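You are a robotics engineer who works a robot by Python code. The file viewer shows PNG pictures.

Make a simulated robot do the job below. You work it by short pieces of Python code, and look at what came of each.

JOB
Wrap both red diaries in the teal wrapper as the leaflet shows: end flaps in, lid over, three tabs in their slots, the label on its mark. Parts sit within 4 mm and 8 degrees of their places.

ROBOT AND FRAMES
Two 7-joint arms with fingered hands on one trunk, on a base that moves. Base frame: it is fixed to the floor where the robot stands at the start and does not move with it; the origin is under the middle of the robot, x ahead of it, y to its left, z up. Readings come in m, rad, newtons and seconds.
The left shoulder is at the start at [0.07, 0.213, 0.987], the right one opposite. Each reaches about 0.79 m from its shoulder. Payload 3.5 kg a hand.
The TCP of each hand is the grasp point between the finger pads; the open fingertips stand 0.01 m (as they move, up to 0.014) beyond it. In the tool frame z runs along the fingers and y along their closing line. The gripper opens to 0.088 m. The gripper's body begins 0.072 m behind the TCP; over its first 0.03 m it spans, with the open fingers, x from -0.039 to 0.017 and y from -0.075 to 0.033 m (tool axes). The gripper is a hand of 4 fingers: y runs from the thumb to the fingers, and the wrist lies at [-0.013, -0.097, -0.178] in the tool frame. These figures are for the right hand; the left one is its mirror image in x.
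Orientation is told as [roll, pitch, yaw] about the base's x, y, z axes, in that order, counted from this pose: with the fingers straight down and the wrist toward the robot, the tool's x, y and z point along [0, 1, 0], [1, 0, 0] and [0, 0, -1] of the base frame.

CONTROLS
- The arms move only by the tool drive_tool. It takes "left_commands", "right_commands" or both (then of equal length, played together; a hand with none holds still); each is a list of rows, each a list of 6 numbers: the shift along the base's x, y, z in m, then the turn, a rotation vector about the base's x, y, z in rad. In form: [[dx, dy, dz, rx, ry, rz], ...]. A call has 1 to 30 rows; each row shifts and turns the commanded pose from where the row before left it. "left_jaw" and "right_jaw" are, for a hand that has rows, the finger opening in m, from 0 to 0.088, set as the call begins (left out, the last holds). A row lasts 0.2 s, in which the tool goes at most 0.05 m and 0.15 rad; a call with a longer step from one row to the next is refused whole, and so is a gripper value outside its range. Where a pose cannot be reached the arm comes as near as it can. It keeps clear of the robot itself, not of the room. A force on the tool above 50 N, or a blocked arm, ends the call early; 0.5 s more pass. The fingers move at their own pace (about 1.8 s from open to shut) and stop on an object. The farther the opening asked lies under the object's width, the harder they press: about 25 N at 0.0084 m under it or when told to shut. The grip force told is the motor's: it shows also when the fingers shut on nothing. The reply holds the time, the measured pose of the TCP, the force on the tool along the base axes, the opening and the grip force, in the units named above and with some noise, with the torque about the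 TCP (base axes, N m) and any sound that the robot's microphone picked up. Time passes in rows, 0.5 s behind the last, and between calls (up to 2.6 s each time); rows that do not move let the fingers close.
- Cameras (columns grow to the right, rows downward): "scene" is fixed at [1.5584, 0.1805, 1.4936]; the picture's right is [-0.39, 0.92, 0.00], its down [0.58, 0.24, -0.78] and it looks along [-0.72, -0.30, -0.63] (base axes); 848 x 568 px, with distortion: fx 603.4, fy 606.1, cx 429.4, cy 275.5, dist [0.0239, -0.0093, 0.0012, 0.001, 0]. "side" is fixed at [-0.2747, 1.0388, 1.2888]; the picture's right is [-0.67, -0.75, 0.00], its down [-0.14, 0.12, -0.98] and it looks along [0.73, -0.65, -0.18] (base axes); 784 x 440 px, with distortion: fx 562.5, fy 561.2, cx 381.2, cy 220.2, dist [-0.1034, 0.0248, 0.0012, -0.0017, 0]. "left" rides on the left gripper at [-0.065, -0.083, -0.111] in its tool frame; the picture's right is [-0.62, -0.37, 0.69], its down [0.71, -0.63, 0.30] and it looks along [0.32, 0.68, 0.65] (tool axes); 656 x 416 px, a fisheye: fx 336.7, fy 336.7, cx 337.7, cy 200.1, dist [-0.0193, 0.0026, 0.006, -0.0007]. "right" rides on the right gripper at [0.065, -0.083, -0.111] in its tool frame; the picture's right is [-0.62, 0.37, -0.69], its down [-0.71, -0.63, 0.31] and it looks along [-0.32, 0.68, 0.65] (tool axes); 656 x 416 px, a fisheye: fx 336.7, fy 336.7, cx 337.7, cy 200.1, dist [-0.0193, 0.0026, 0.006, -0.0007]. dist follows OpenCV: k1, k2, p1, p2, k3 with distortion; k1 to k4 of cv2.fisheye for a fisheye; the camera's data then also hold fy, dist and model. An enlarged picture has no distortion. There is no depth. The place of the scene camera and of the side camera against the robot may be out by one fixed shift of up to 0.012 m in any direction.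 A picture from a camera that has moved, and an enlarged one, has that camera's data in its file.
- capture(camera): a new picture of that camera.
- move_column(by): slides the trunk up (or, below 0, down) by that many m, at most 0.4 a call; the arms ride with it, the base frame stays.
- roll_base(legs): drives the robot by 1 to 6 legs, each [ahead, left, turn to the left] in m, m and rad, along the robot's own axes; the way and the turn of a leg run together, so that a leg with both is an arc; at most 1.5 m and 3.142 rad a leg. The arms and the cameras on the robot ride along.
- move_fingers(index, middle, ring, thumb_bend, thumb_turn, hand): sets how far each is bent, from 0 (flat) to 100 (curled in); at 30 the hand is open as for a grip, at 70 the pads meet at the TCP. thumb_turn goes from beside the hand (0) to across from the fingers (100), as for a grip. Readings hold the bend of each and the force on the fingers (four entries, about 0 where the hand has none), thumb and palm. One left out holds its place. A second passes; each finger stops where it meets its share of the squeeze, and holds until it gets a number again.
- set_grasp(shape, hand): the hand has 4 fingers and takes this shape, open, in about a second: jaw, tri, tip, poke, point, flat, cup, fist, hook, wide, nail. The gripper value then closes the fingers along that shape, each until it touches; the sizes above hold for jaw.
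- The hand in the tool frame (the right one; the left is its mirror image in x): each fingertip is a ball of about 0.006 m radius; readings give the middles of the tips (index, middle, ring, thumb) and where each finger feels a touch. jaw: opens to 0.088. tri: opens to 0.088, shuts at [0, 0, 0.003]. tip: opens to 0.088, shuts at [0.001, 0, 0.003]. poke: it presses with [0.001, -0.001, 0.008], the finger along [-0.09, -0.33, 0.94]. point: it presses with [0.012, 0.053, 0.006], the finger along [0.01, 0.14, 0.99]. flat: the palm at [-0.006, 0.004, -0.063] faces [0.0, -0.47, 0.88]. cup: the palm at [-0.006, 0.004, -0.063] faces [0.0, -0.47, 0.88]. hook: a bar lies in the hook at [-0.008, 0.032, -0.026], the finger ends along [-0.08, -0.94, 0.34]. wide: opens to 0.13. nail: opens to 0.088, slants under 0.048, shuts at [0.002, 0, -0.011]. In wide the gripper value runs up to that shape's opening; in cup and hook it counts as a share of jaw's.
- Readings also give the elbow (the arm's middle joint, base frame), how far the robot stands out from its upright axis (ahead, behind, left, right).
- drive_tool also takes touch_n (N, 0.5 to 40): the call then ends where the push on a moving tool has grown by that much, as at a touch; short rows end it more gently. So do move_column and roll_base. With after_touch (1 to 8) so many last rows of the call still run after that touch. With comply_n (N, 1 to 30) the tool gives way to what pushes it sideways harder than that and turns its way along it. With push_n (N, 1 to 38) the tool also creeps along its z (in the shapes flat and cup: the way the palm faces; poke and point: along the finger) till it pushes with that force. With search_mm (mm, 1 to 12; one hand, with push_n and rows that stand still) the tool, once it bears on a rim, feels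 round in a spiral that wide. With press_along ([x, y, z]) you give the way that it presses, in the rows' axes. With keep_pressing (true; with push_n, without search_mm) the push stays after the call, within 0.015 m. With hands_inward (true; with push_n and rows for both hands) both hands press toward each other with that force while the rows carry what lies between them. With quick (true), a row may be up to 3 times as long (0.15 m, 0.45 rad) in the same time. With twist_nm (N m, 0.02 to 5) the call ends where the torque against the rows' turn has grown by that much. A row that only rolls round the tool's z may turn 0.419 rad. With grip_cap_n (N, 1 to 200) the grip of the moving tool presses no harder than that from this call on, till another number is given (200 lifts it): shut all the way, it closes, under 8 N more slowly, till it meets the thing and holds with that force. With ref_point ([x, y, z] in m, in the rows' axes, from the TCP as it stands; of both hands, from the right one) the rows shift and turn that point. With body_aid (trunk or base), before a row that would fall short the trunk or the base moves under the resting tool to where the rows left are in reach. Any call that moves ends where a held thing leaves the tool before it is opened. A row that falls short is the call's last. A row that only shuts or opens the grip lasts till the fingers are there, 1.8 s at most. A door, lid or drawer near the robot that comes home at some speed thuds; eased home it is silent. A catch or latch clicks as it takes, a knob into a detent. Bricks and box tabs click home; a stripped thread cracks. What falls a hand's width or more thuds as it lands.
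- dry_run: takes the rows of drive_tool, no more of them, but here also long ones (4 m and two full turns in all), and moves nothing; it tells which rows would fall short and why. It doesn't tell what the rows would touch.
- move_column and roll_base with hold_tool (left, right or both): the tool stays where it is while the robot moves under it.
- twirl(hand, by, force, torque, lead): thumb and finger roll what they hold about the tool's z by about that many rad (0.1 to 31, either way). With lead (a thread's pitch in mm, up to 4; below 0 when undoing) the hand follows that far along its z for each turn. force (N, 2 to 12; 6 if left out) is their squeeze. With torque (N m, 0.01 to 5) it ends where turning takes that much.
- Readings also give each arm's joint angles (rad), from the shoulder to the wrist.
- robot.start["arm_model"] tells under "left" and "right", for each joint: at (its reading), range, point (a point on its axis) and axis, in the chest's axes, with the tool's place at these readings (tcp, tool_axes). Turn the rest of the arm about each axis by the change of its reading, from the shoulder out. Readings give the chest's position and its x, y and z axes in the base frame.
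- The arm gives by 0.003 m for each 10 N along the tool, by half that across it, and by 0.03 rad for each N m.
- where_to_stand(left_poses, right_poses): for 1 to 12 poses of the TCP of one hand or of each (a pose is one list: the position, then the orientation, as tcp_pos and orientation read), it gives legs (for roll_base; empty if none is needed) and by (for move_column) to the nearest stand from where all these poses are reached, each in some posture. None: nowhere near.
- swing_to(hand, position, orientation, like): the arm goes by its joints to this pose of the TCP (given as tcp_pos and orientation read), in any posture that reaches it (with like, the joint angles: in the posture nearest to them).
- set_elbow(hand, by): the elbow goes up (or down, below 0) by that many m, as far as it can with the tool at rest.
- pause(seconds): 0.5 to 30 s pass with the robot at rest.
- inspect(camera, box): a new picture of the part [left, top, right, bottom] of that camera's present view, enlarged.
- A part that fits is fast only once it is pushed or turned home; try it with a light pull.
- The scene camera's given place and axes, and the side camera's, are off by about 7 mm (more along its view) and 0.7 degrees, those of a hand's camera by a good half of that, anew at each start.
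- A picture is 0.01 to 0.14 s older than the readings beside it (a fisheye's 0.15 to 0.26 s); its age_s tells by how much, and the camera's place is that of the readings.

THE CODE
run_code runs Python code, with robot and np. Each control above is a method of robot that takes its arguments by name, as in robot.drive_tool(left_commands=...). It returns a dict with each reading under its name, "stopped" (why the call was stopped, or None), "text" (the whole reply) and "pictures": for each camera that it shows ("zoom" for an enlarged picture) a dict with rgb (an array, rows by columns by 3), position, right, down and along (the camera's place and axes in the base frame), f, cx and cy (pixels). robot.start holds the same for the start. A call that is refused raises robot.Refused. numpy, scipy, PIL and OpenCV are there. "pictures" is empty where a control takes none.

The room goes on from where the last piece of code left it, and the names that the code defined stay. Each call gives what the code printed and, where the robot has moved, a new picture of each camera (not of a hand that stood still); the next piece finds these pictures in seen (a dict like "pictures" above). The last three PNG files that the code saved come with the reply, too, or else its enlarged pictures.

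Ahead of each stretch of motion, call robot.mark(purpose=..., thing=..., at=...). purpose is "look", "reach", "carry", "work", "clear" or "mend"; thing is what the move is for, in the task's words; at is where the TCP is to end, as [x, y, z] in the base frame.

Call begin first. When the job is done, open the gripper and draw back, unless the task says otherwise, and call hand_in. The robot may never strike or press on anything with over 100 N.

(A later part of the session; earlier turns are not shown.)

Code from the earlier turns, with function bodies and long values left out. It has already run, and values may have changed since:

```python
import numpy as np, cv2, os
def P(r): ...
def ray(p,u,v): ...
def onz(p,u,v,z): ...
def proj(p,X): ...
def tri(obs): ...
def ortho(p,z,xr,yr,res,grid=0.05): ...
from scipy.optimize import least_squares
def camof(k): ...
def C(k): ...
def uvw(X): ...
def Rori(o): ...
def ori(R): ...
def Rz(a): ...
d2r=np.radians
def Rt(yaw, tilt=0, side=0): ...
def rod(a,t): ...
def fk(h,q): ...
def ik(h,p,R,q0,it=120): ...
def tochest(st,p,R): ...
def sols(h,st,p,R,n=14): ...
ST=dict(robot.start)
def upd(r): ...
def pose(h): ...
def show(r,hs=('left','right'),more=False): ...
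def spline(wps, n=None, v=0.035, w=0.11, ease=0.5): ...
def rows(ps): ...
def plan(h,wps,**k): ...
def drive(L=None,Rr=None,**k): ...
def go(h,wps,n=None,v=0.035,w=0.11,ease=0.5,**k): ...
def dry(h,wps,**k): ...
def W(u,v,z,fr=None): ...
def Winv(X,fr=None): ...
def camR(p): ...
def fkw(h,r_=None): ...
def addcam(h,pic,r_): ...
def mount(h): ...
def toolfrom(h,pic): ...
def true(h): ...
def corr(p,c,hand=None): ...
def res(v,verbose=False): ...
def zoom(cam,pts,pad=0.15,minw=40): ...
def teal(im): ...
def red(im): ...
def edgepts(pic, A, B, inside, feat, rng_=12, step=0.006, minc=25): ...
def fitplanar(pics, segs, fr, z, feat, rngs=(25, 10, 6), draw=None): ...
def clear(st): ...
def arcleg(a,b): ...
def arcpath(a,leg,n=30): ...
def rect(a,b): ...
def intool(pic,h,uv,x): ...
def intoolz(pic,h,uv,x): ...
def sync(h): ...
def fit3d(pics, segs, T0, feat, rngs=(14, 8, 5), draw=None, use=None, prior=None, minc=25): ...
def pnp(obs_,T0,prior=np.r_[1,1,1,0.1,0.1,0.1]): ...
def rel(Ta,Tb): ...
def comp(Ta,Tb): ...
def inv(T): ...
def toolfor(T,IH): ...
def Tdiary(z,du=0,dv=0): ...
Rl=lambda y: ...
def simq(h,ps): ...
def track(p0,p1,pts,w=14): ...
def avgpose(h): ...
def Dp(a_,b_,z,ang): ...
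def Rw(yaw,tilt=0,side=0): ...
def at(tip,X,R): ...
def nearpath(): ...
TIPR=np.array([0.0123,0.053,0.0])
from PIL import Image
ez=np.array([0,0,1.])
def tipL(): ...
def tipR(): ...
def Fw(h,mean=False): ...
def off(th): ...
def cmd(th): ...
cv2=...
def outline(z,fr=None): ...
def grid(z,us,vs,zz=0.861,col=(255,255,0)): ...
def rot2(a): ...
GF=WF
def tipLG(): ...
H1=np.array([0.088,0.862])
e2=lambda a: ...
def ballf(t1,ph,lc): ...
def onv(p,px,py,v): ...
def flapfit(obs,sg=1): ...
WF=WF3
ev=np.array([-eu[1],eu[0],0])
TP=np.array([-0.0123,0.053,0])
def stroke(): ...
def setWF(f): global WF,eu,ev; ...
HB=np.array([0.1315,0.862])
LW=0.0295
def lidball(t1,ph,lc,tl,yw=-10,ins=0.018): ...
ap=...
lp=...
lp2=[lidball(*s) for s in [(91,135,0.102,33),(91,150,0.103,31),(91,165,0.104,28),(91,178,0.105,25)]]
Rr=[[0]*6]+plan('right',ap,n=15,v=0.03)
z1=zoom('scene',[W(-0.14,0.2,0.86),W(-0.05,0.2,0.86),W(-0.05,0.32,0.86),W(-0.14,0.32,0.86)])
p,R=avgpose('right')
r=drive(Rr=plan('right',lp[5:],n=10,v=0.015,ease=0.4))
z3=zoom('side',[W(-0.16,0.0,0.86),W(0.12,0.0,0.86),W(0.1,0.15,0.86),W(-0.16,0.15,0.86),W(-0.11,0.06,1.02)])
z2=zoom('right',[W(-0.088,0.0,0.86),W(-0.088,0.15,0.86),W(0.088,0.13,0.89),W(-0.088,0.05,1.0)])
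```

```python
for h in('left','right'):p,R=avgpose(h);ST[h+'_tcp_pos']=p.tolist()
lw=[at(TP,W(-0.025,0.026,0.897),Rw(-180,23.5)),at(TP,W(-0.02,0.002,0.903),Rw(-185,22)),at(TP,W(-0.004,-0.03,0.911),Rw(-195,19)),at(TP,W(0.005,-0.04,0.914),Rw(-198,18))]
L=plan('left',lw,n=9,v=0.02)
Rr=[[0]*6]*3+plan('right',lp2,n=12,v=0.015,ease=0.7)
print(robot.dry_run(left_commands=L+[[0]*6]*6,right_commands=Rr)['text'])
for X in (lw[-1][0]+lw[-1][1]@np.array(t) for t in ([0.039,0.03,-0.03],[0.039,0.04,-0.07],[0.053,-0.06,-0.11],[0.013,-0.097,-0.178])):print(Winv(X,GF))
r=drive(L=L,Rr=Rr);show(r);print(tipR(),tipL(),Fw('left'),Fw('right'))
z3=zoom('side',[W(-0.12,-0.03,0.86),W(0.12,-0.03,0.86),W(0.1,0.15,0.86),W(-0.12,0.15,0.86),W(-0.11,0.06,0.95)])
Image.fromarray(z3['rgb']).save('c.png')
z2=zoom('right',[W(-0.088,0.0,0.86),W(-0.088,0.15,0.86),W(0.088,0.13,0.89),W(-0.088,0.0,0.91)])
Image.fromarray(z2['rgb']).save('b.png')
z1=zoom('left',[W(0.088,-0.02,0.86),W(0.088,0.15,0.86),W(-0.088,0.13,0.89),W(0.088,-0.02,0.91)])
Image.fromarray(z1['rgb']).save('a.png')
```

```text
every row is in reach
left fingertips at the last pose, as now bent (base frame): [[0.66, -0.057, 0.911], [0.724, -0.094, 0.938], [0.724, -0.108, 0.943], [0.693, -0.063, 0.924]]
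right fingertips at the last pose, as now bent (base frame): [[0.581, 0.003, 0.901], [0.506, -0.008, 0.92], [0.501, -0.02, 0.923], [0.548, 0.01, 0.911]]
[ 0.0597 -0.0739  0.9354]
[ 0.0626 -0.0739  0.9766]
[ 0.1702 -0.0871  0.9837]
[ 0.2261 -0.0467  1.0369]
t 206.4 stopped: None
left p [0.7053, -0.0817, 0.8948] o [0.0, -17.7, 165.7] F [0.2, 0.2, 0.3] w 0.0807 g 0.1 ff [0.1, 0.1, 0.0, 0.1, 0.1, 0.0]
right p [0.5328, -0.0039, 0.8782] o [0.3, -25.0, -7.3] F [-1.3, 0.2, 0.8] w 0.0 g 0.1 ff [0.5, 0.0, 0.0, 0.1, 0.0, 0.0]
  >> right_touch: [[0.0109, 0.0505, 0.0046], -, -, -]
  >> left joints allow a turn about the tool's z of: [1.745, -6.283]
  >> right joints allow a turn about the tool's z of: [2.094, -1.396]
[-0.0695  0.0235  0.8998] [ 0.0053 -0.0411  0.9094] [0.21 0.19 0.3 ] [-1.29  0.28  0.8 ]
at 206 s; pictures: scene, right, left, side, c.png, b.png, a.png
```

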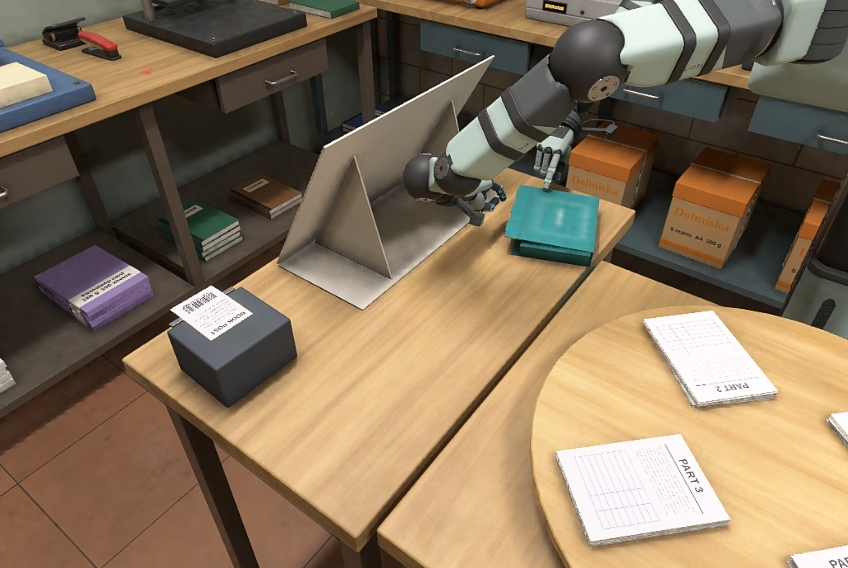

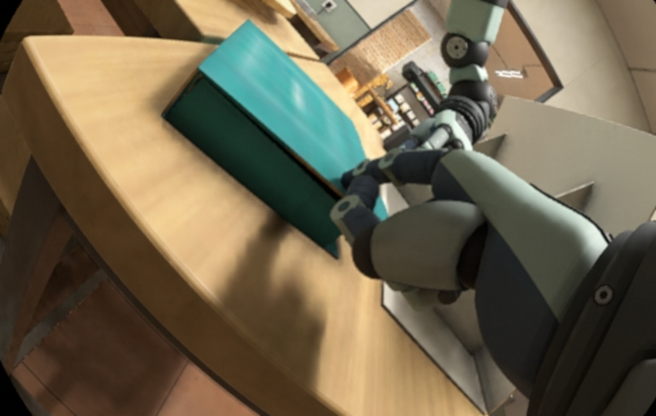

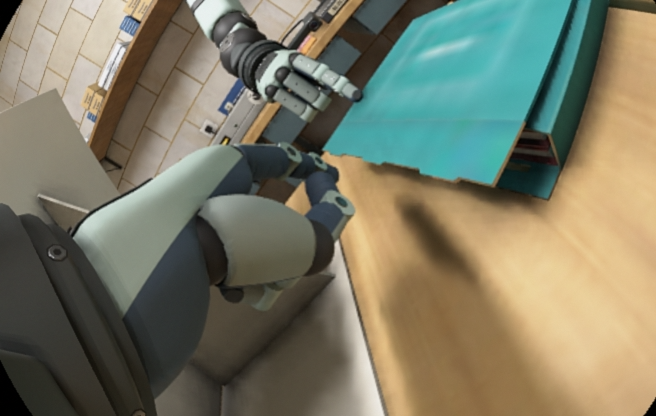

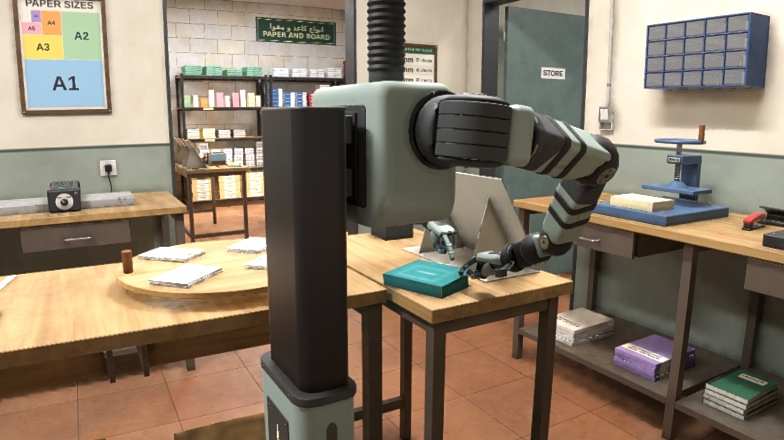

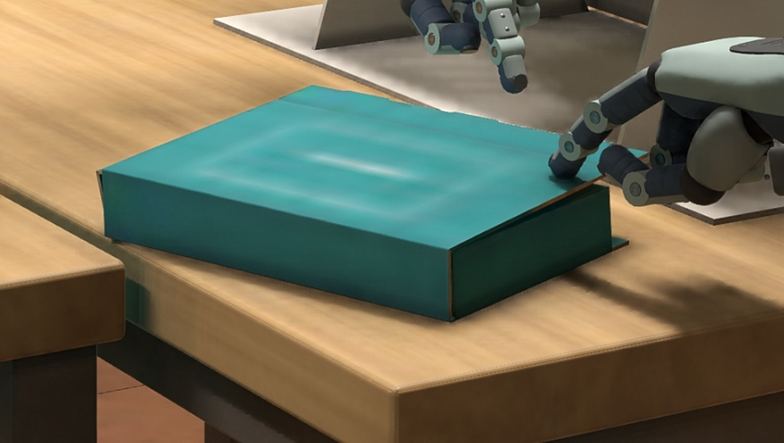

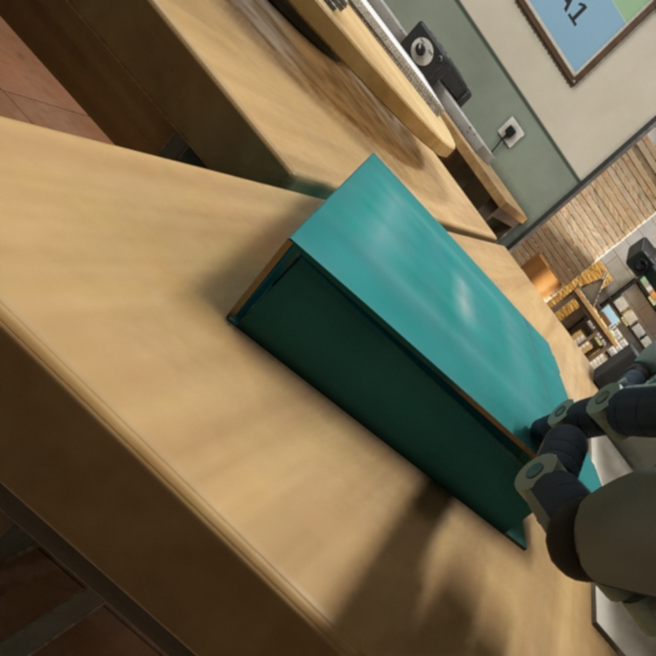

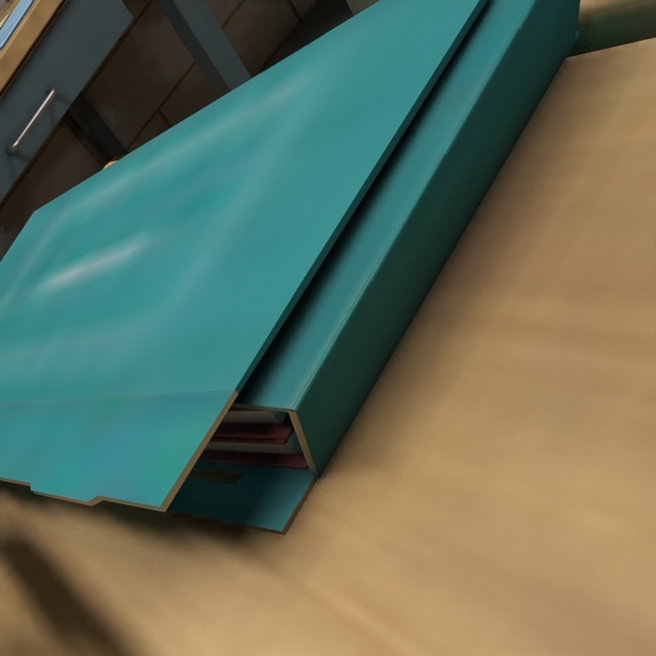

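```python
z0=zoom('scene',[W(-0.1,-0.03,0.86),W(0.11,-0.03,0.86),W(0.11,0.15,0.86),W(-0.1,0.15,0.9)])
def model(x):
    # x: du,dv,dyaw(deg), far wall, near wall, back wall, lid angle, front flap angle (deg from flat continuation)
    fr=(W(x[0],x[1],0)[:2],WF[1]+d2r(x[2]));o={}
    hf=H1+0.0263*e2(x[3]);hn=H1+0.0263*e2(x[4]);b=HB+LW*e2(x[5]);c=b+0.121*e2(180-x[6]);t=c+0.0283*e2(180-x[6]+x[7])
    for s,n in((1,'F'),(-1,'N')):
        h=hf if s>0 else hn
        o['lip'+n]=W(s*0.088,0,0.862,fr);o['wbf'+n]=W(s*0.088,0.0143,0.862,fr);o['wtf'+n]=W(s*h[0],0.0143,h[1],fr);o['wtb'+n]=W(s*h[0],0.1303,h[1],fr)
        o['bb'+n]=W(s*0.088,0.1315,0.862,fr);o['bt'+n]=W(s*0.088,*b,fr);o['c'+n]=W(s*0.088,*c,fr);o['t'+n]=W(s*0.088,*t,fr)
    return o,fr
ED=[('lipF','lipN'),('btF','btN'),('cF','cN'),('tF','tN'),('bbF','bbN')]+[(a+n,b+n) for n in'FN' for a,b in(('lip','bb'),('wbf','wtf'),('wtf','wtb'),('wtb','bb'),('bb','bt'),('bt','c'),('c','t'))]
def drawm(z,x,fn):
    im=z['rgb'].copy();o,_=model(x)
    for a,b in ED:
        q=proj(z,[o[a],o[b]])
        if np.abs(q).max()<5000:cv2.line(im,tuple((q[0]*16).astype(int)),tuple((q[1]*16).astype(int)),(255,255,0),1,cv2.LINE_AA,4)
    Image.fromarray(im).save(fn)
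def fitm(obs,x0,fix=()):
    x0=np.array(x0,float)
    def rs(x):
        o,_=model(x);return np.concatenate([(proj(p,o[k])[0]-q)*np.linalg.norm(o[k]-p['position'])/p['f']*1000 for p,k,q in obs]+[(x-x0)*[100,100,0.1]+[0]*0 if False else (x-x0)*np.array([50,50,.1,.01,.01,.01,.01,.01])]+[np.array([(x[i]-x0[i])*100 for i in fix])])
    s=least_squares(rs,x0,x_scale=[.001,.001,1,1,1,1,1,1],loss='soft_l1');print(s.x.round(4));print({k+str(i):s.fun[2*i:2*i+2].round(1).tolist() for i,(p,k,q) in enumerate(obs)});return s.x
obs=[(z1,'lipF',(284,531)),(z1,'wbfF',(315,476)),(z1,'wtfF',(293,411)),(z1,'cF',(236,394)),(z1,'tF',(165,508)),
(z3,'btF',(104,172)),(z3,'btN',(451,251)),(z3,'bbN',(453,320)),(z3,'bbF',(105,237)),(z3,'lipN',(629,242)),(z3,'wtfN',(609,187)),(z3,'wtbF',(97,171)),(z3,'tF',(312,86)),
(z2,'btN',(291,241)),(z2,'bbN',(229,317)),(z2,'btF',(374,154)),(z2,'lipN',(526,548)),(z2,'wtbN',(301,253))]
xm=fitm(obs,[0,0,0,75,90,90,2,0])
drawm(z0,xm,'a.png');drawm(z1,xm,'b.png');drawm(z3,xm,'c.png')
```

```text
[ 1.08000e-02 -6.00000e-03  4.80610e+00  7.22320e+01  9.05145e+01
  8.36796e+01  6.32300e-01 -5.85110e+00]
{'lipF0': [-2.5, -0.8], 'wbfF1': [-2.4, -0.7], 'wtfF2': [-0.5, -0.8], 'cF3': [-0.4, 0.3], 'tF4': [-2.3, -0.1], 'btF5': [-2.5, -1.6], 'btN6': [-1.9, -1.1], 'bbN7': [-1.4, -0.7], 'bbF8': [-0.8, -1.6], 'lipN9': [-2.0, -0.8], 'wtfN10': [-0.6, 0.2], 'wtbF11': [-2.9, 0.6], 'tF12': [-2.2, 0.9], 'btN13': [0.3, 1.0], 'bbN14': [1.7, 2.8], 'btF15': [-1.2, 0.2], 'lipN16': [-0.4, 1.5], 'wtbN17': [-0.4, 3.8]}
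at 206 s; pictures: a.png, b.png, c.png
```

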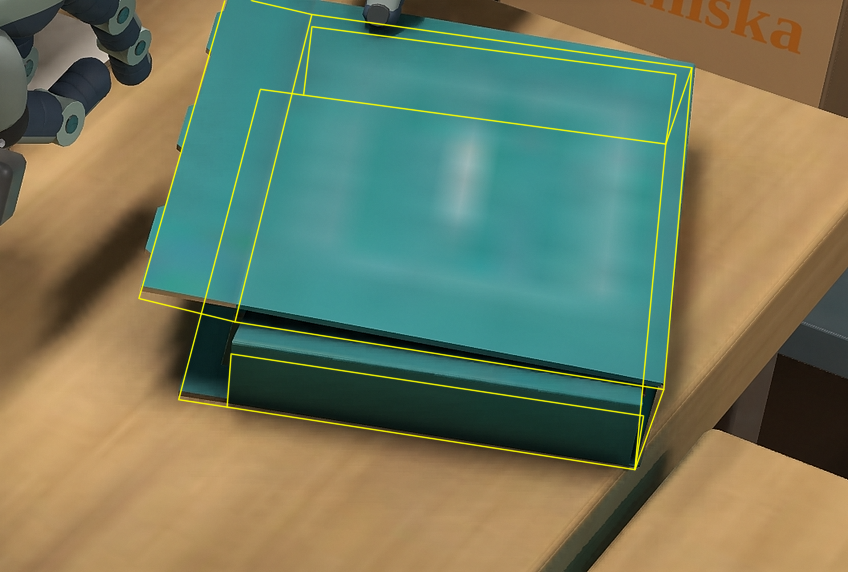

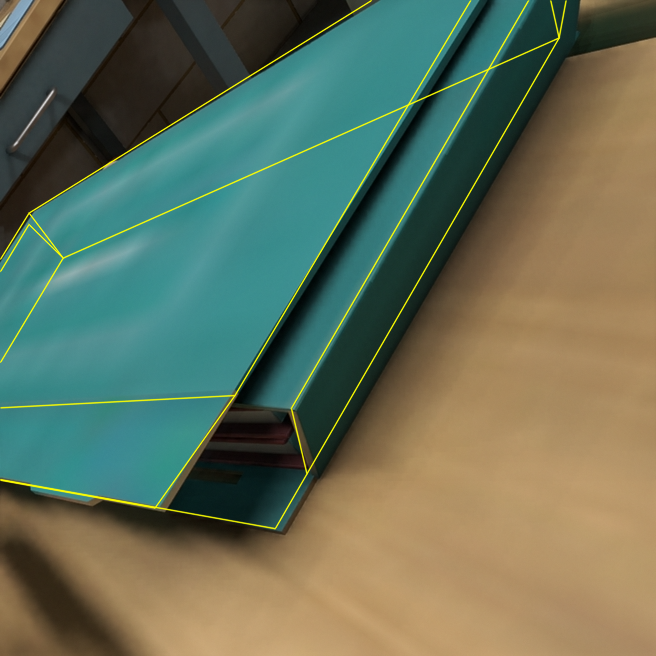

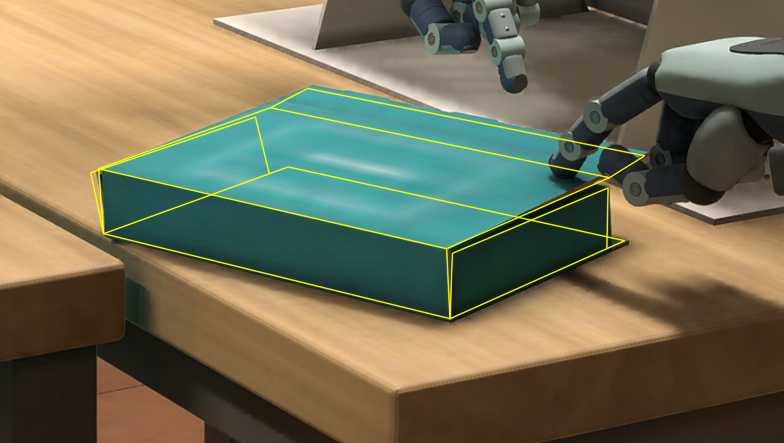

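```python
def fitm(obs,x0,ref):
    x0=np.array(x0,float);cams=[]
    for p,k,q in obs:
        if p is not ref and not any(p is c for c in cams):cams.append(p)
    def sh(p,x):
        for i,c in enumerate(cams):
            if c is p:return x[8+3*i:11+3*i]
        return np.zeros(3)
    def rs(x):
        o,_=model(x);return np.concatenate([(proj(p,o[k]+sh(p,x))[0]-q)*np.linalg.norm(o[k]-p['position'])/p['f']*1000 for p,k,q in obs]+[(x[:8]-x0)*np.array([50,50,.1,.01,.01,.01,.01,.01]),x[8:]*300])
    s=least_squares(rs,np.r_[x0,np.zeros(3*len(cams))],x_scale=[.001,.001,1,1,1,1,1,1]+[.001]*3*len(cams),loss='soft_l1');print(s.x[:8].round(4),s.x[8:].reshape(-1,3).round(4).tolist());print({k+str(i):s.fun[2*i:2*i+2].round(1).tolist() for i,(p,k,q) in enumerate(obs)});return s.x[:8]
obs0=[(z0,'lipF',(181,398)),(z0,'wtfF',(232,343)),(z0,'cF',(240,309)),(z0,'tF',(142,290)),(z0,'btF',(662,386)),(z0,'btN',(693,66)),(z0,'bbF',(636,467)),(z0,'wtbF',(643,409))]
xm=fitm(obs+obs0,[0.01,-0.006,4.8,75,90,90,2,0],z0)
drawm(z0,xm,'a.png')
fr=model(xm)[1];p,R=avgpose('right');print('right tip in new frame',Winv(p+R@TIPR,fr));p,R=avgpose('left');print('left',Winv(p+R@TP,fr))
```

```text
[ 9.00000e-03 -5.30000e-03  4.53710e+00  7.59101e+01  9.49048e+01
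  8.48016e+01  2.10280e+00 -8.97200e-01] [[0.0012, 0.0013, -0.0038], [-0.0013, -0.0001, -0.0001], [0.0016, 0.0004, 0.001]]
{'lipF0': [0.1, -0.2], 'wbfF1': [0.2, 0.1], 'wtfF2': [-0.2, 0.1], 'cF3': [0.2, -0.3], 'tF4': [-0.7, 0.3], 'btF5': [-0.5, -1.2], 'btN6': [-0.2, -0.4], 'bbN7': [-0.0, 0.2], 'bbF8': [0.8, -1.0], 'lipN9': [-0.0, 0.2], 'wtfN10': [-0.4, 0.8], 'wtbF11': [0.0, 1.0], 'tF12': [0.4, 0.0], 'btN13': [0.4, -0.9], 'bbN14': [1.0, 0.6], 'btF15': [-0.3, -0.9], 'lipN16': [-0.5, 0.4], 'wtbN17': [-0.5, 0.9], 'lipF18': [-0.1, -0.6], 'wtfF19': [0.5, 0.8], 'cF20': [-1.1, 0.0], 'tF21': [-0.9, 0.1], 'btF22': [0.3, 0.1], 'btN23': [0.2, -0.1], 'bbF24': [0.0, -0.0], 'wtbF25': [0.7, -0.1]}
right tip in new frame [-0.0757  0.0359  0.9017]
left [-0.0068 -0.0336  0.9101]
at 206 s; pictures: a.png
```

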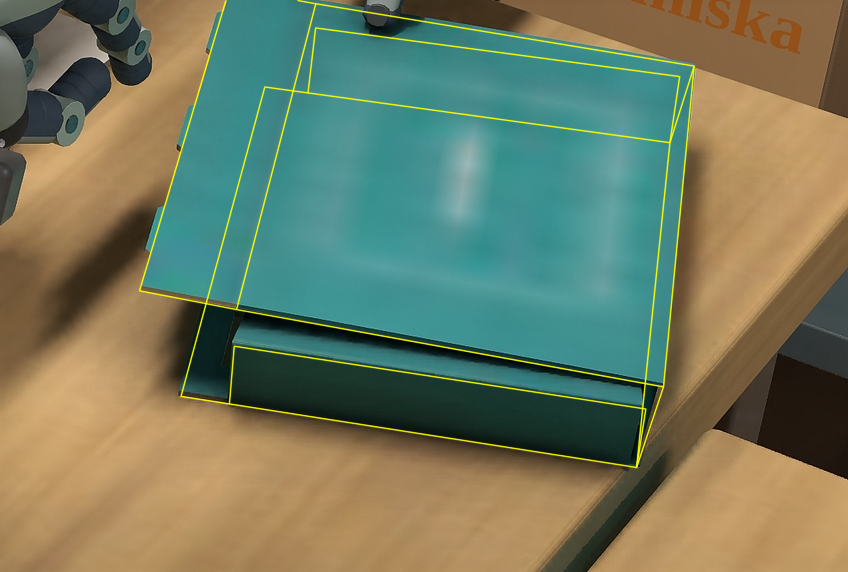

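```python
setWF(fr)
for h in('left','right'):p,R=avgpose(h);ST[h+'_tcp_pos']=p.tolist()
RL=Rw(-200,15,-9);RR=Rw(-35,14)
lw=[at(TP,W(0.0,-0.02,0.910),Rw(-201,16,-5)),at(TP,W(0.004,-0.0095,0.907),RL),at(TP,W(0.004,-0.009,0.9015),RL)]
rw=[at(TIPR,W(-0.075,0.037,0.912),Rw(-15,24)),at(TIPR,W(-0.04,0.105,0.919),Rw(-26,18)),at(TIPR,W(-0.012,0.144,0.906),RR),at(TIPR,W(-0.010,0.143,0.8965),RR),at(TIPR,W(-0.010,0.1368,0.8948),RR)]
L=plan('left',lw,n=5);Rr=[[0]*6]*5+plan('right',rw,n=12,v=0.02)
print(robot.dry_run(left_commands=L+[[0]*6]*12,right_commands=Rr)['text'])
for X in (lw[-1][0]+lw[-1][1]@np.array(t) for t in ([0.039,0.03,-0.03],[0.039,0.04,-0.07],[0.053,-0.06,-0.11],[0.013,-0.097,-0.178])):print(Winv(X,GF))
robot.mark(purpose='reach',thing='front flap with the three tabs',at=lw[-1][0].tolist())
r=drive(L=L,Rr=Rr);show(r);print(tipR(),tipL(),Fw('left'),Fw('right'))
z0=zoom('scene',[W(-0.1,-0.03,0.86),W(0.11,-0.03,0.86),W(0.11,0.16,0.86),W(-0.1,0.16,0.92)])
drawm(z0,[0,0,0,76,95,90,1,0],'a.png')
z1=zoom('left',[W(0.088,-0.03,0.86),W(0.088,0.05,0.86),W(-0.02,-0.02,0.89),W(0.088,0.03,0.91)])
drawm(z1,[0,0,0,76,95,90,1,0],'b.png')
z3=zoom('side',[W(-0.12,-0.03,0.86),W(0.12,-0.03,0.86),W(0.1,0.15,0.86),W(-0.12,0.15,0.86),W(-0.11,0.06,0.95)])
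Image.fromarray(z3['rgb']).save('c.png')
```

```text
WF shift [ 0.009  -0.0053] 4.54
every row is in reach
left fingertips at the last pose, as now bent (base frame): [[0.668, -0.033, 0.902], [0.729, -0.072, 0.929], [0.729, -0.086, 0.932], [0.699, -0.039, 0.916]]
right fingertips at the last pose, as now bent (base frame): [[0.632, 0.112, 0.893], [0.562, 0.126, 0.927], [0.554, 0.115, 0.93], [0.606, 0.129, 0.91]]
[ 0.0589 -0.0492  0.9164]
[ 0.0598 -0.0555  0.9572]
[ 0.1669 -0.0701  0.9673]
[ 0.2201 -0.0384  1.0287]
t 210.3 stopped: None
left p [0.7147, -0.0526, 0.8877] o [-8.9, -15.2, 167.8] F [0.0, 0.7, 1.5] w 0.0807 g 0.0 ff [0.4, 0.0, 0.0, 0.1, 0.1, 0.1]
right p [0.5802, 0.1242, 0.8819] o [-0.1, -14.1, -26.4] F [0.3, 0.0, 0.9] w 0.0 g 0.0 ff [0.5, 0.1, 0.0, 0.0, 0.1, 0.0]
  >> left_touch: [[-0.0093, 0.0515, 0.0047], -, -, -]
  >> right_touch: [[0.0089, 0.0563, 0.0041], -, -, -]
  >> left joints allow a turn about the tool's z of: [1.745, -6.109]
  >> right joints allow a turn about the tool's z of: [1.396, -1.571]
[-0.012   0.139   0.8943] [ 0.004  -0.0111  0.903 ] [0.1  0.69 1.5 ] [ 0.3  -0.04  0.9 ]
at 210 s; pictures: scene, right, left, side, a.png, b.png, c.png
```

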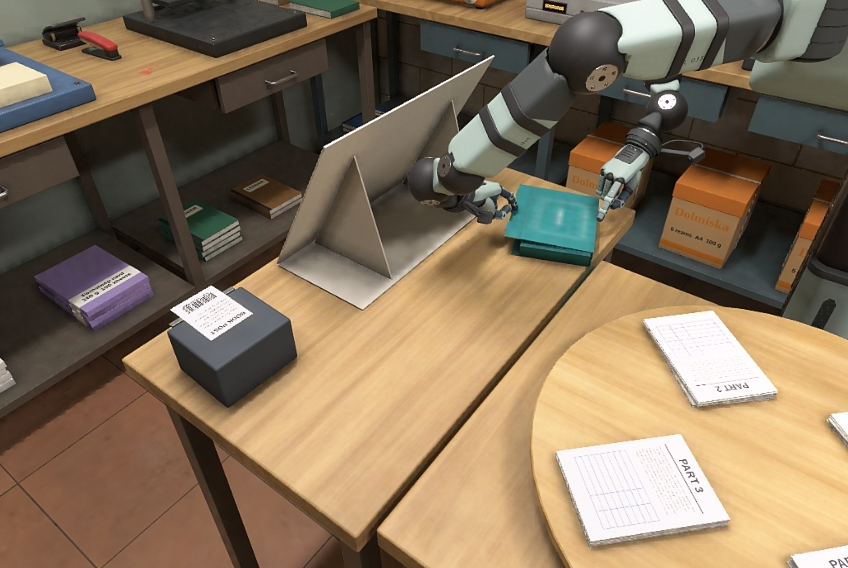

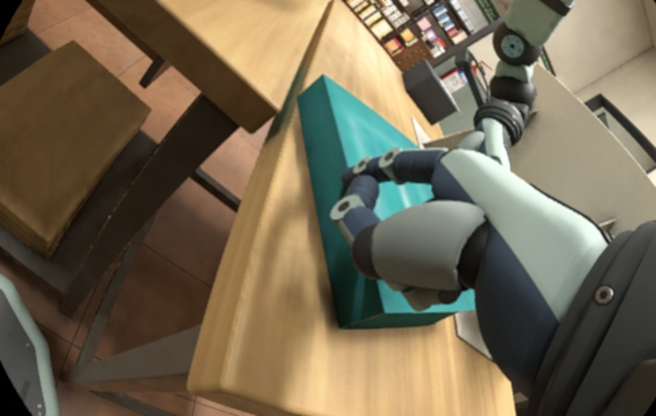

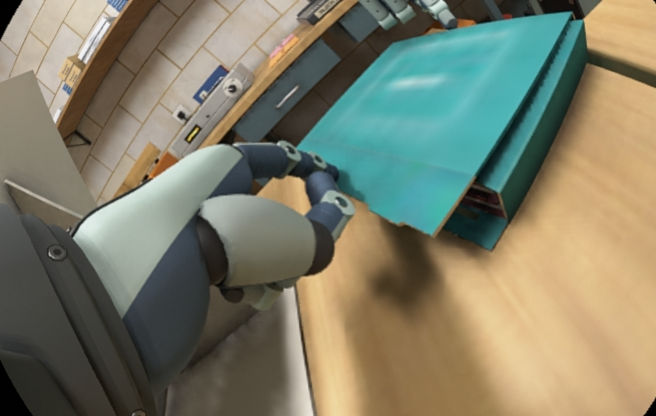

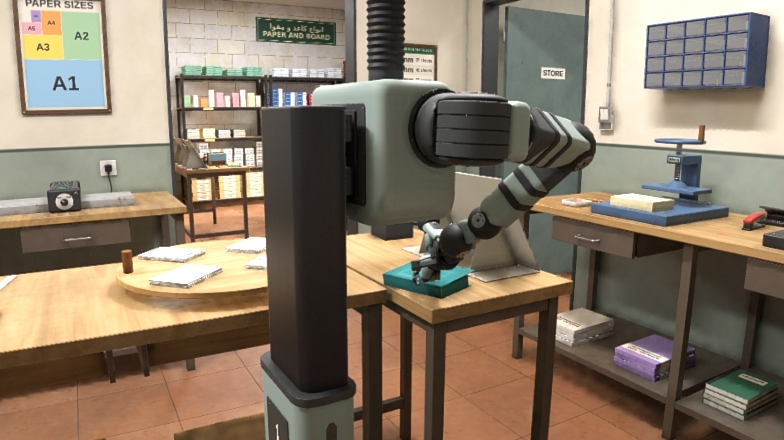

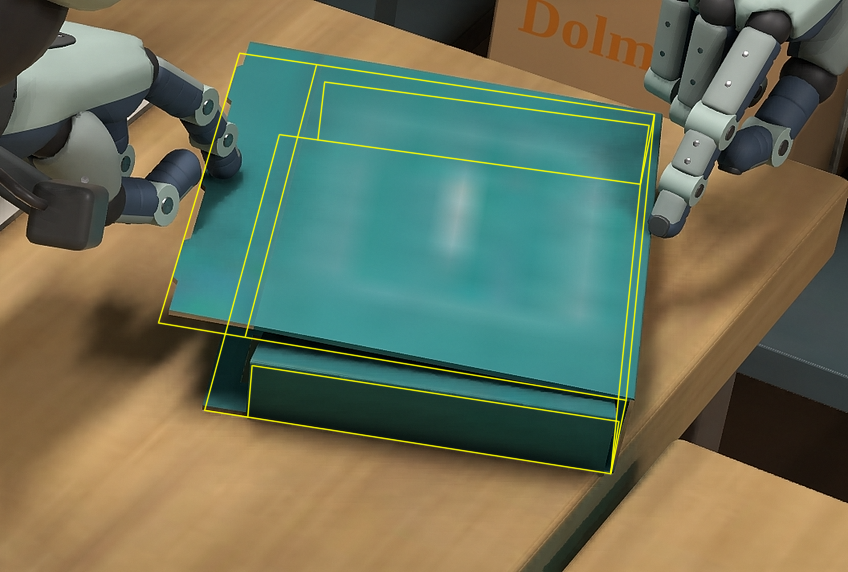

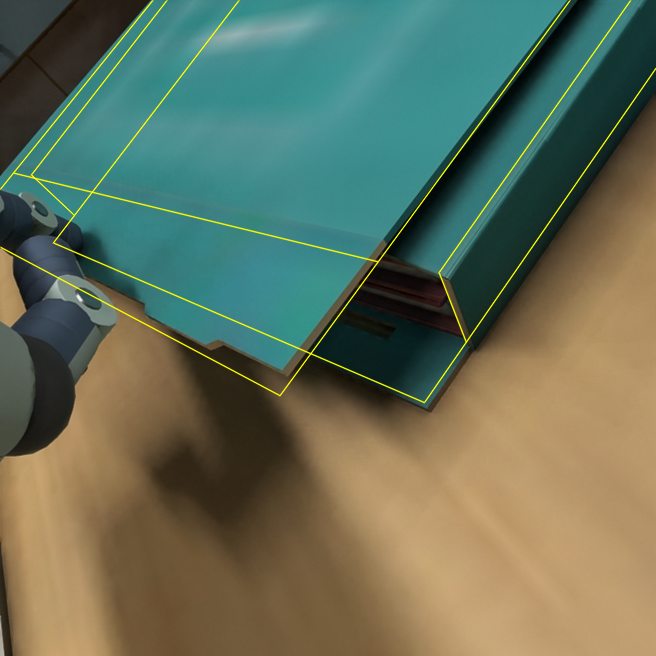

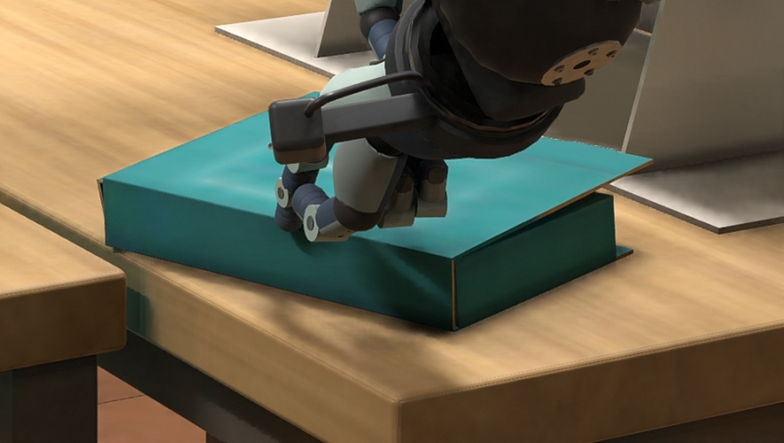

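```python
for h in('left','right'):p,R=avgpose(h);ST[h+'_tcp_pos']=p.tolist()
def fb(be,zc,l,vc=0.0112):return np.array([vc,zc])+l*e2(180+be)+0.0060*e2(90+be)
FP=[(3,0.8888,0.0215),(20,0.8885,0.0215),(40,0.8885,0.0215),(50,0.890,0.021),(58,0.894,0.0203),(67,0.897,0.0194),(80,0.897,0.018),(90,0.897,0.017)]
print([fb(*s).round(4).tolist() for s in FP])
lw=[at(TP,W(0.004,*fb(*s)),RL) for s in FP]
L=[[0]*6]+plan('left',lw,n=14,v=0.004,ease=0.4)
Rr=plan('right',[at(TIPR,W(-0.011,0.1362,0.8943),RR)],n=2,ease=0)
robot.mark(purpose='work',thing='front flap with the three tabs',at=lw[-1][0].tolist())
r=drive(L=L,Rr=Rr);show(r);print(tipR(),tipL(),Fw('left'),Fw('right'),ST['left_fingertips'][0],ST['right_fingertips'][0])
def look(x):
    global z0,z1,z3
    z0=zoom('scene',[W(-0.1,-0.03,0.86),W(0.11,-0.03,0.86),W(0.11,0.16,0.86),W(-0.1,0.16,0.92)])
    drawm(z0,x,'a.png')
    z1=zoom('left',[W(0.095,-0.01,0.86),W(0.095,0.03,0.86),W(0.0,0.0,0.86),W(0.088,0.03,0.90),W(0.0,0.01,0.90)])
    Image.fromarray(z1['rgb']).save('b.png')
    z3=zoom('side',[W(-0.12,-0.01,0.86),W(-0.06,-0.01,0.86),W(-0.06,0.14,0.86),W(-0.1,0.14,0.86),W(-0.09,0.02,0.91)])
    Image.fromarray(z3['rgb']).save('c.png')
look([0,0,0,76,95,90,2.5,90])
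```

```text
[[-0.0106, 0.8937], [-0.0111, 0.8868], [-0.0091, 0.8793], [-0.0069, 0.8778], [-0.0046, 0.88], [-0.0019, 0.8815], [0.0022, 0.8803], [0.0052, 0.88]]
t 213.8 stopped: None
left p [0.7144, -0.0407, 0.8644] o [-9.4, -15.1, 168.3] F [0.2, -4.2, 2.2] w 0.0807 g 0.0 ff [4.3, 0.1, 0.0, 0.0, 0.0, 0.1]
right p [0.5828, 0.1217, 0.8814] o [0.0, -14.1, -27.2] F [-1.2, 1.3, 2.4] w 0.0 g 0.2 ff [1.8, 0.1, 0.0, 0.0, 0.0, 0.0]
  >> left_touch: [[-0.0151, 0.0574, 0.0053], -, -, -]
  >> right_touch: [[0.0124, 0.0536, 0.0039], -, -, -]
  >> left joints allow a turn about the tool's z of: [1.745, -6.109]
  >> right joints allow a turn about the tool's z of: [1.396, -1.571]
[-0.0099  0.1345  0.8971] [0.0041 0.0014 0.8792] [-0.39 -4.19  2.2 ] [-1.01  1.45  2.4 ] [-0.0103, 0.0524, 0.0001] [0.0119, 0.054, -0.002]
at 214 s; pictures: scene, left, side, a.png, b.png, c.png
```

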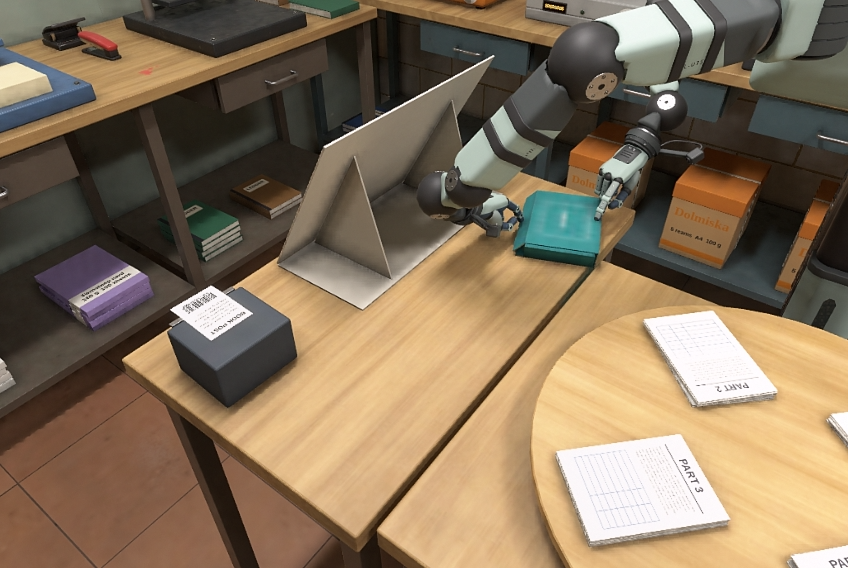

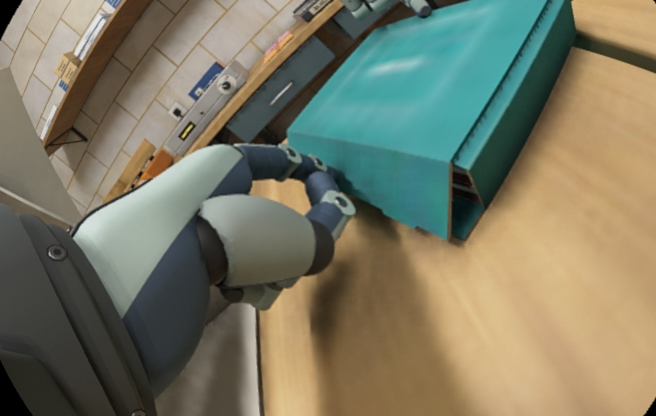

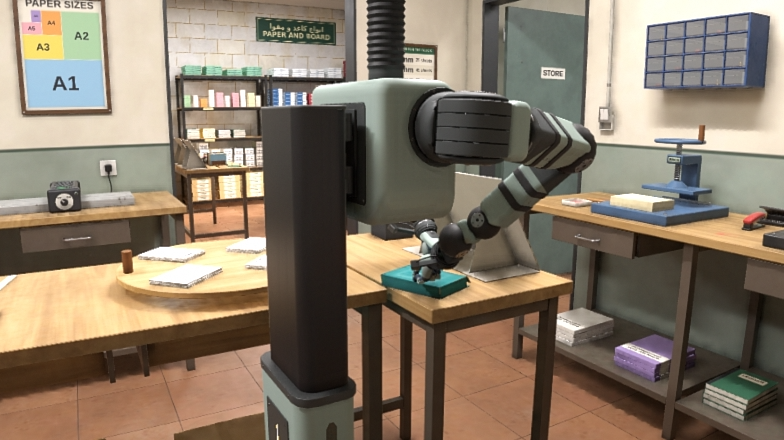

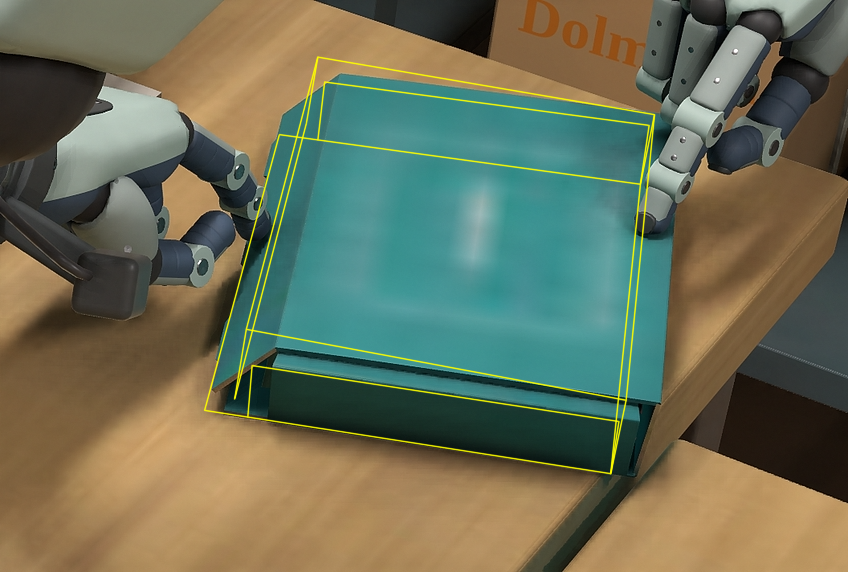

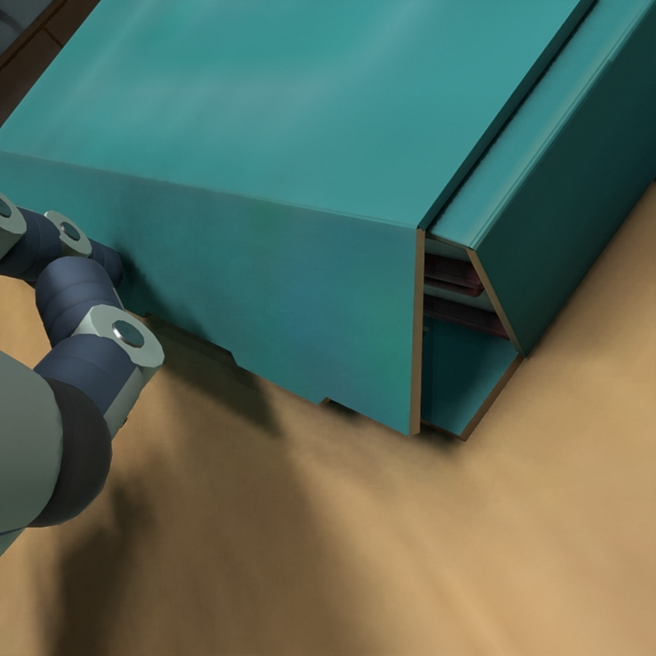

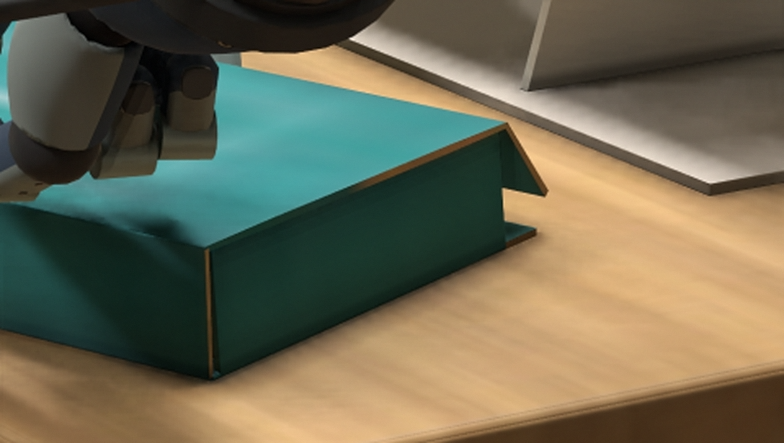

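```python
obs=[(z0,'cF',(275,349)),(z0,'tF',(213,388)),(z0,'btF',(659,403)),(z0,'bbF',(633,474)),(z0,'cN',(337,75)),(z0,'tN',(282,119)),(z0,'wbfF',(269,420)),
(z1,'lipF',(464,438)),(z1,'wbfF',(520,356)),(z1,'wtfF',(474,250)),(z1,'cF',(421,231)),(z1,'tF',(415,433)),
(z3,'btN',(209,251)),(z3,'bbN',(213,378)),(z3,'cN',(506,126)),(z3,'tN',(546,192)),(z3,'lipN',(536,231))]
xm=fitm(obs,[0.0,0.008,0,76,95,88,0,45],z0)
drawm(z0,xm,'a.png')
fr=model(xm)[1]
for h,t in(('right',ST['right_fingertips'][0]),('left',ST['left_fingertips'][0])):p,R=avgpose(h);print(h,Winv(p+R@np.array(t),fr))
print([Winv(W(u,v,0.86,fr),GF).tolist() for u,v in((-0.088,0),(0.088,0),(0.088,0.1315),(-0.088,0.1315),(0,0.073))])
```

```text
[ 3.00000e-04  6.00000e-03  6.48000e-01  7.59466e+01  9.50000e+01
  8.31950e+01 -2.47700e-01  4.78205e+01] [[0.0014, 0.0002, -0.0024], [0.0004, 0.0005, -0.0004]]
{'cF0': [0.3, 0.0], 'tF1': [-0.3, 1.6], 'btF2': [0.2, 0.0], 'bbF3': [-0.1, 0.1], 'cN4': [0.5, -0.3], 'tN5': [-0.4, -0.8], 'wbfF6': [-0.2, 0.0], 'lipF7': [-0.1, -0.3], 'wbfF8': [0.2, -0.2], 'wtfF9': [-0.1, 0.2], 'cF10': [-0.3, -0.2], 'tF11': [0.1, 0.5], 'btN12': [-0.2, -0.4], 'bbN13': [0.4, -0.1], 'cN14': [0.0, -0.4], 'tN15': [0.2, 0.6], 'lipN16': [-0.3, 0.3]}
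right [-0.0087  0.1287  0.8971]
left [ 0.0038 -0.0046  0.8792]
[[-0.0616, -0.0183, 0.86], [0.0996, 0.0522, 0.86], [0.047, 0.1727, 0.86], [-0.1143, 0.1022, 0.86], [-0.0102, 0.0838, 0.86]]
at 214 s; pictures: a.png
```

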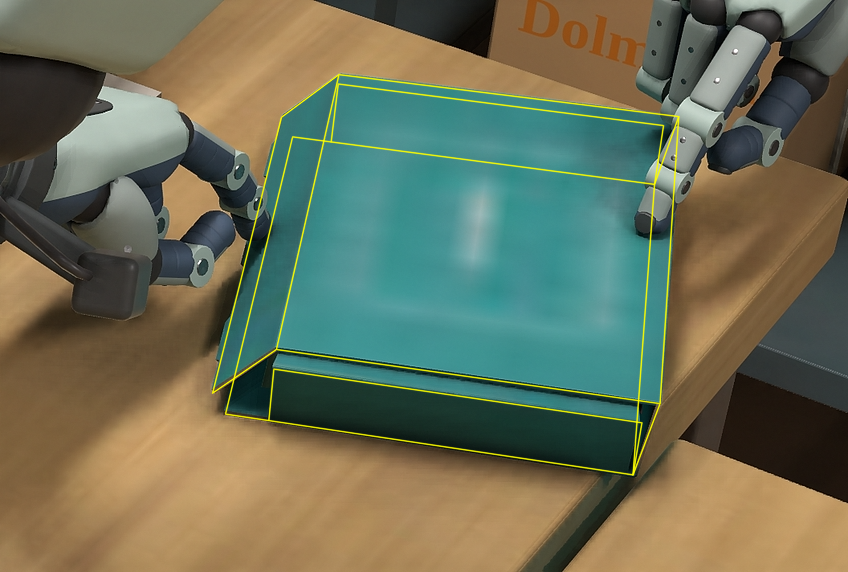

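```python
setWF(fr)
for h in('left','right'):p,R=avgpose(h);ST[h+'_tcp_pos']=p.tolist()
RR=Rw(-40,3)
rw=[at(TIPR,W(-0.008,0.131,0.901),Rw(-36,12)),at(TIPR,W(-0.004,0.146,0.897),Rw(-39,6)),at(TIPR,W(-0.002,0.147,0.885),RR),at(TIPR,W(-0.002,0.1385,0.8825),RR)]
L=[np.r_[-0.0025*ev+0.002*ez,0,0,0].tolist()]*2
Rr=[[0]*6]*2+plan('right',rw,n=8,v=0.01)
robot.mark(purpose='mend',thing='back wall of the wrapper, as a backstop',at=rw[-1][0].tolist())
r=drive(L=L,Rr=Rr);show(r);print(tipR(),tipL(),Fw('left'),Fw('right'),ST['left_fingertips'][0],ST['right_fingertips'][0])
look([0,0,0,76,95,90,0,35])
```

```text
WF shift [0.0003 0.006 ] 0.65
t 216.2 stopped: None
left p [0.7128, -0.0442, 0.8676] o [-9.4, -15.1, 168.0] F [-0.2, -1.1, 0.7] w 0.0807 g 0.1 ff [1.6, 0.0, 0.1, 0.1, 0.0, 0.1]
right p [0.5874, 0.1387, 0.8797] o [-0.2, -2.8, -31.0] F [-0.4, 2.3, 0.3] w 0.0 g 0.0 ff [2.2, 0.0, 0.0, 0.0, 0.0, 0.1]
  >> left_touch: [[-0.0147, 0.0553, 0.0049], -, -, -]
  >> right_touch: [[0.0101, 0.0579, -0.0027], -, -, -]
  >> left joints allow a turn about the tool's z of: [1.745, -6.109]
  >> right joints allow a turn about the tool's z of: [0.524, -1.396]
[-0.0027  0.1403  0.8822] [ 0.0036 -0.0084  0.8832] [-0.36 -1.06  0.7 ] [-0.05  2.33  0.3 ] [-0.0103, 0.0524, 0.0001] [0.0116, 0.052, -0.0003]
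at 216 s; pictures: scene, right, left, side, a.png, b.png, c.png
```

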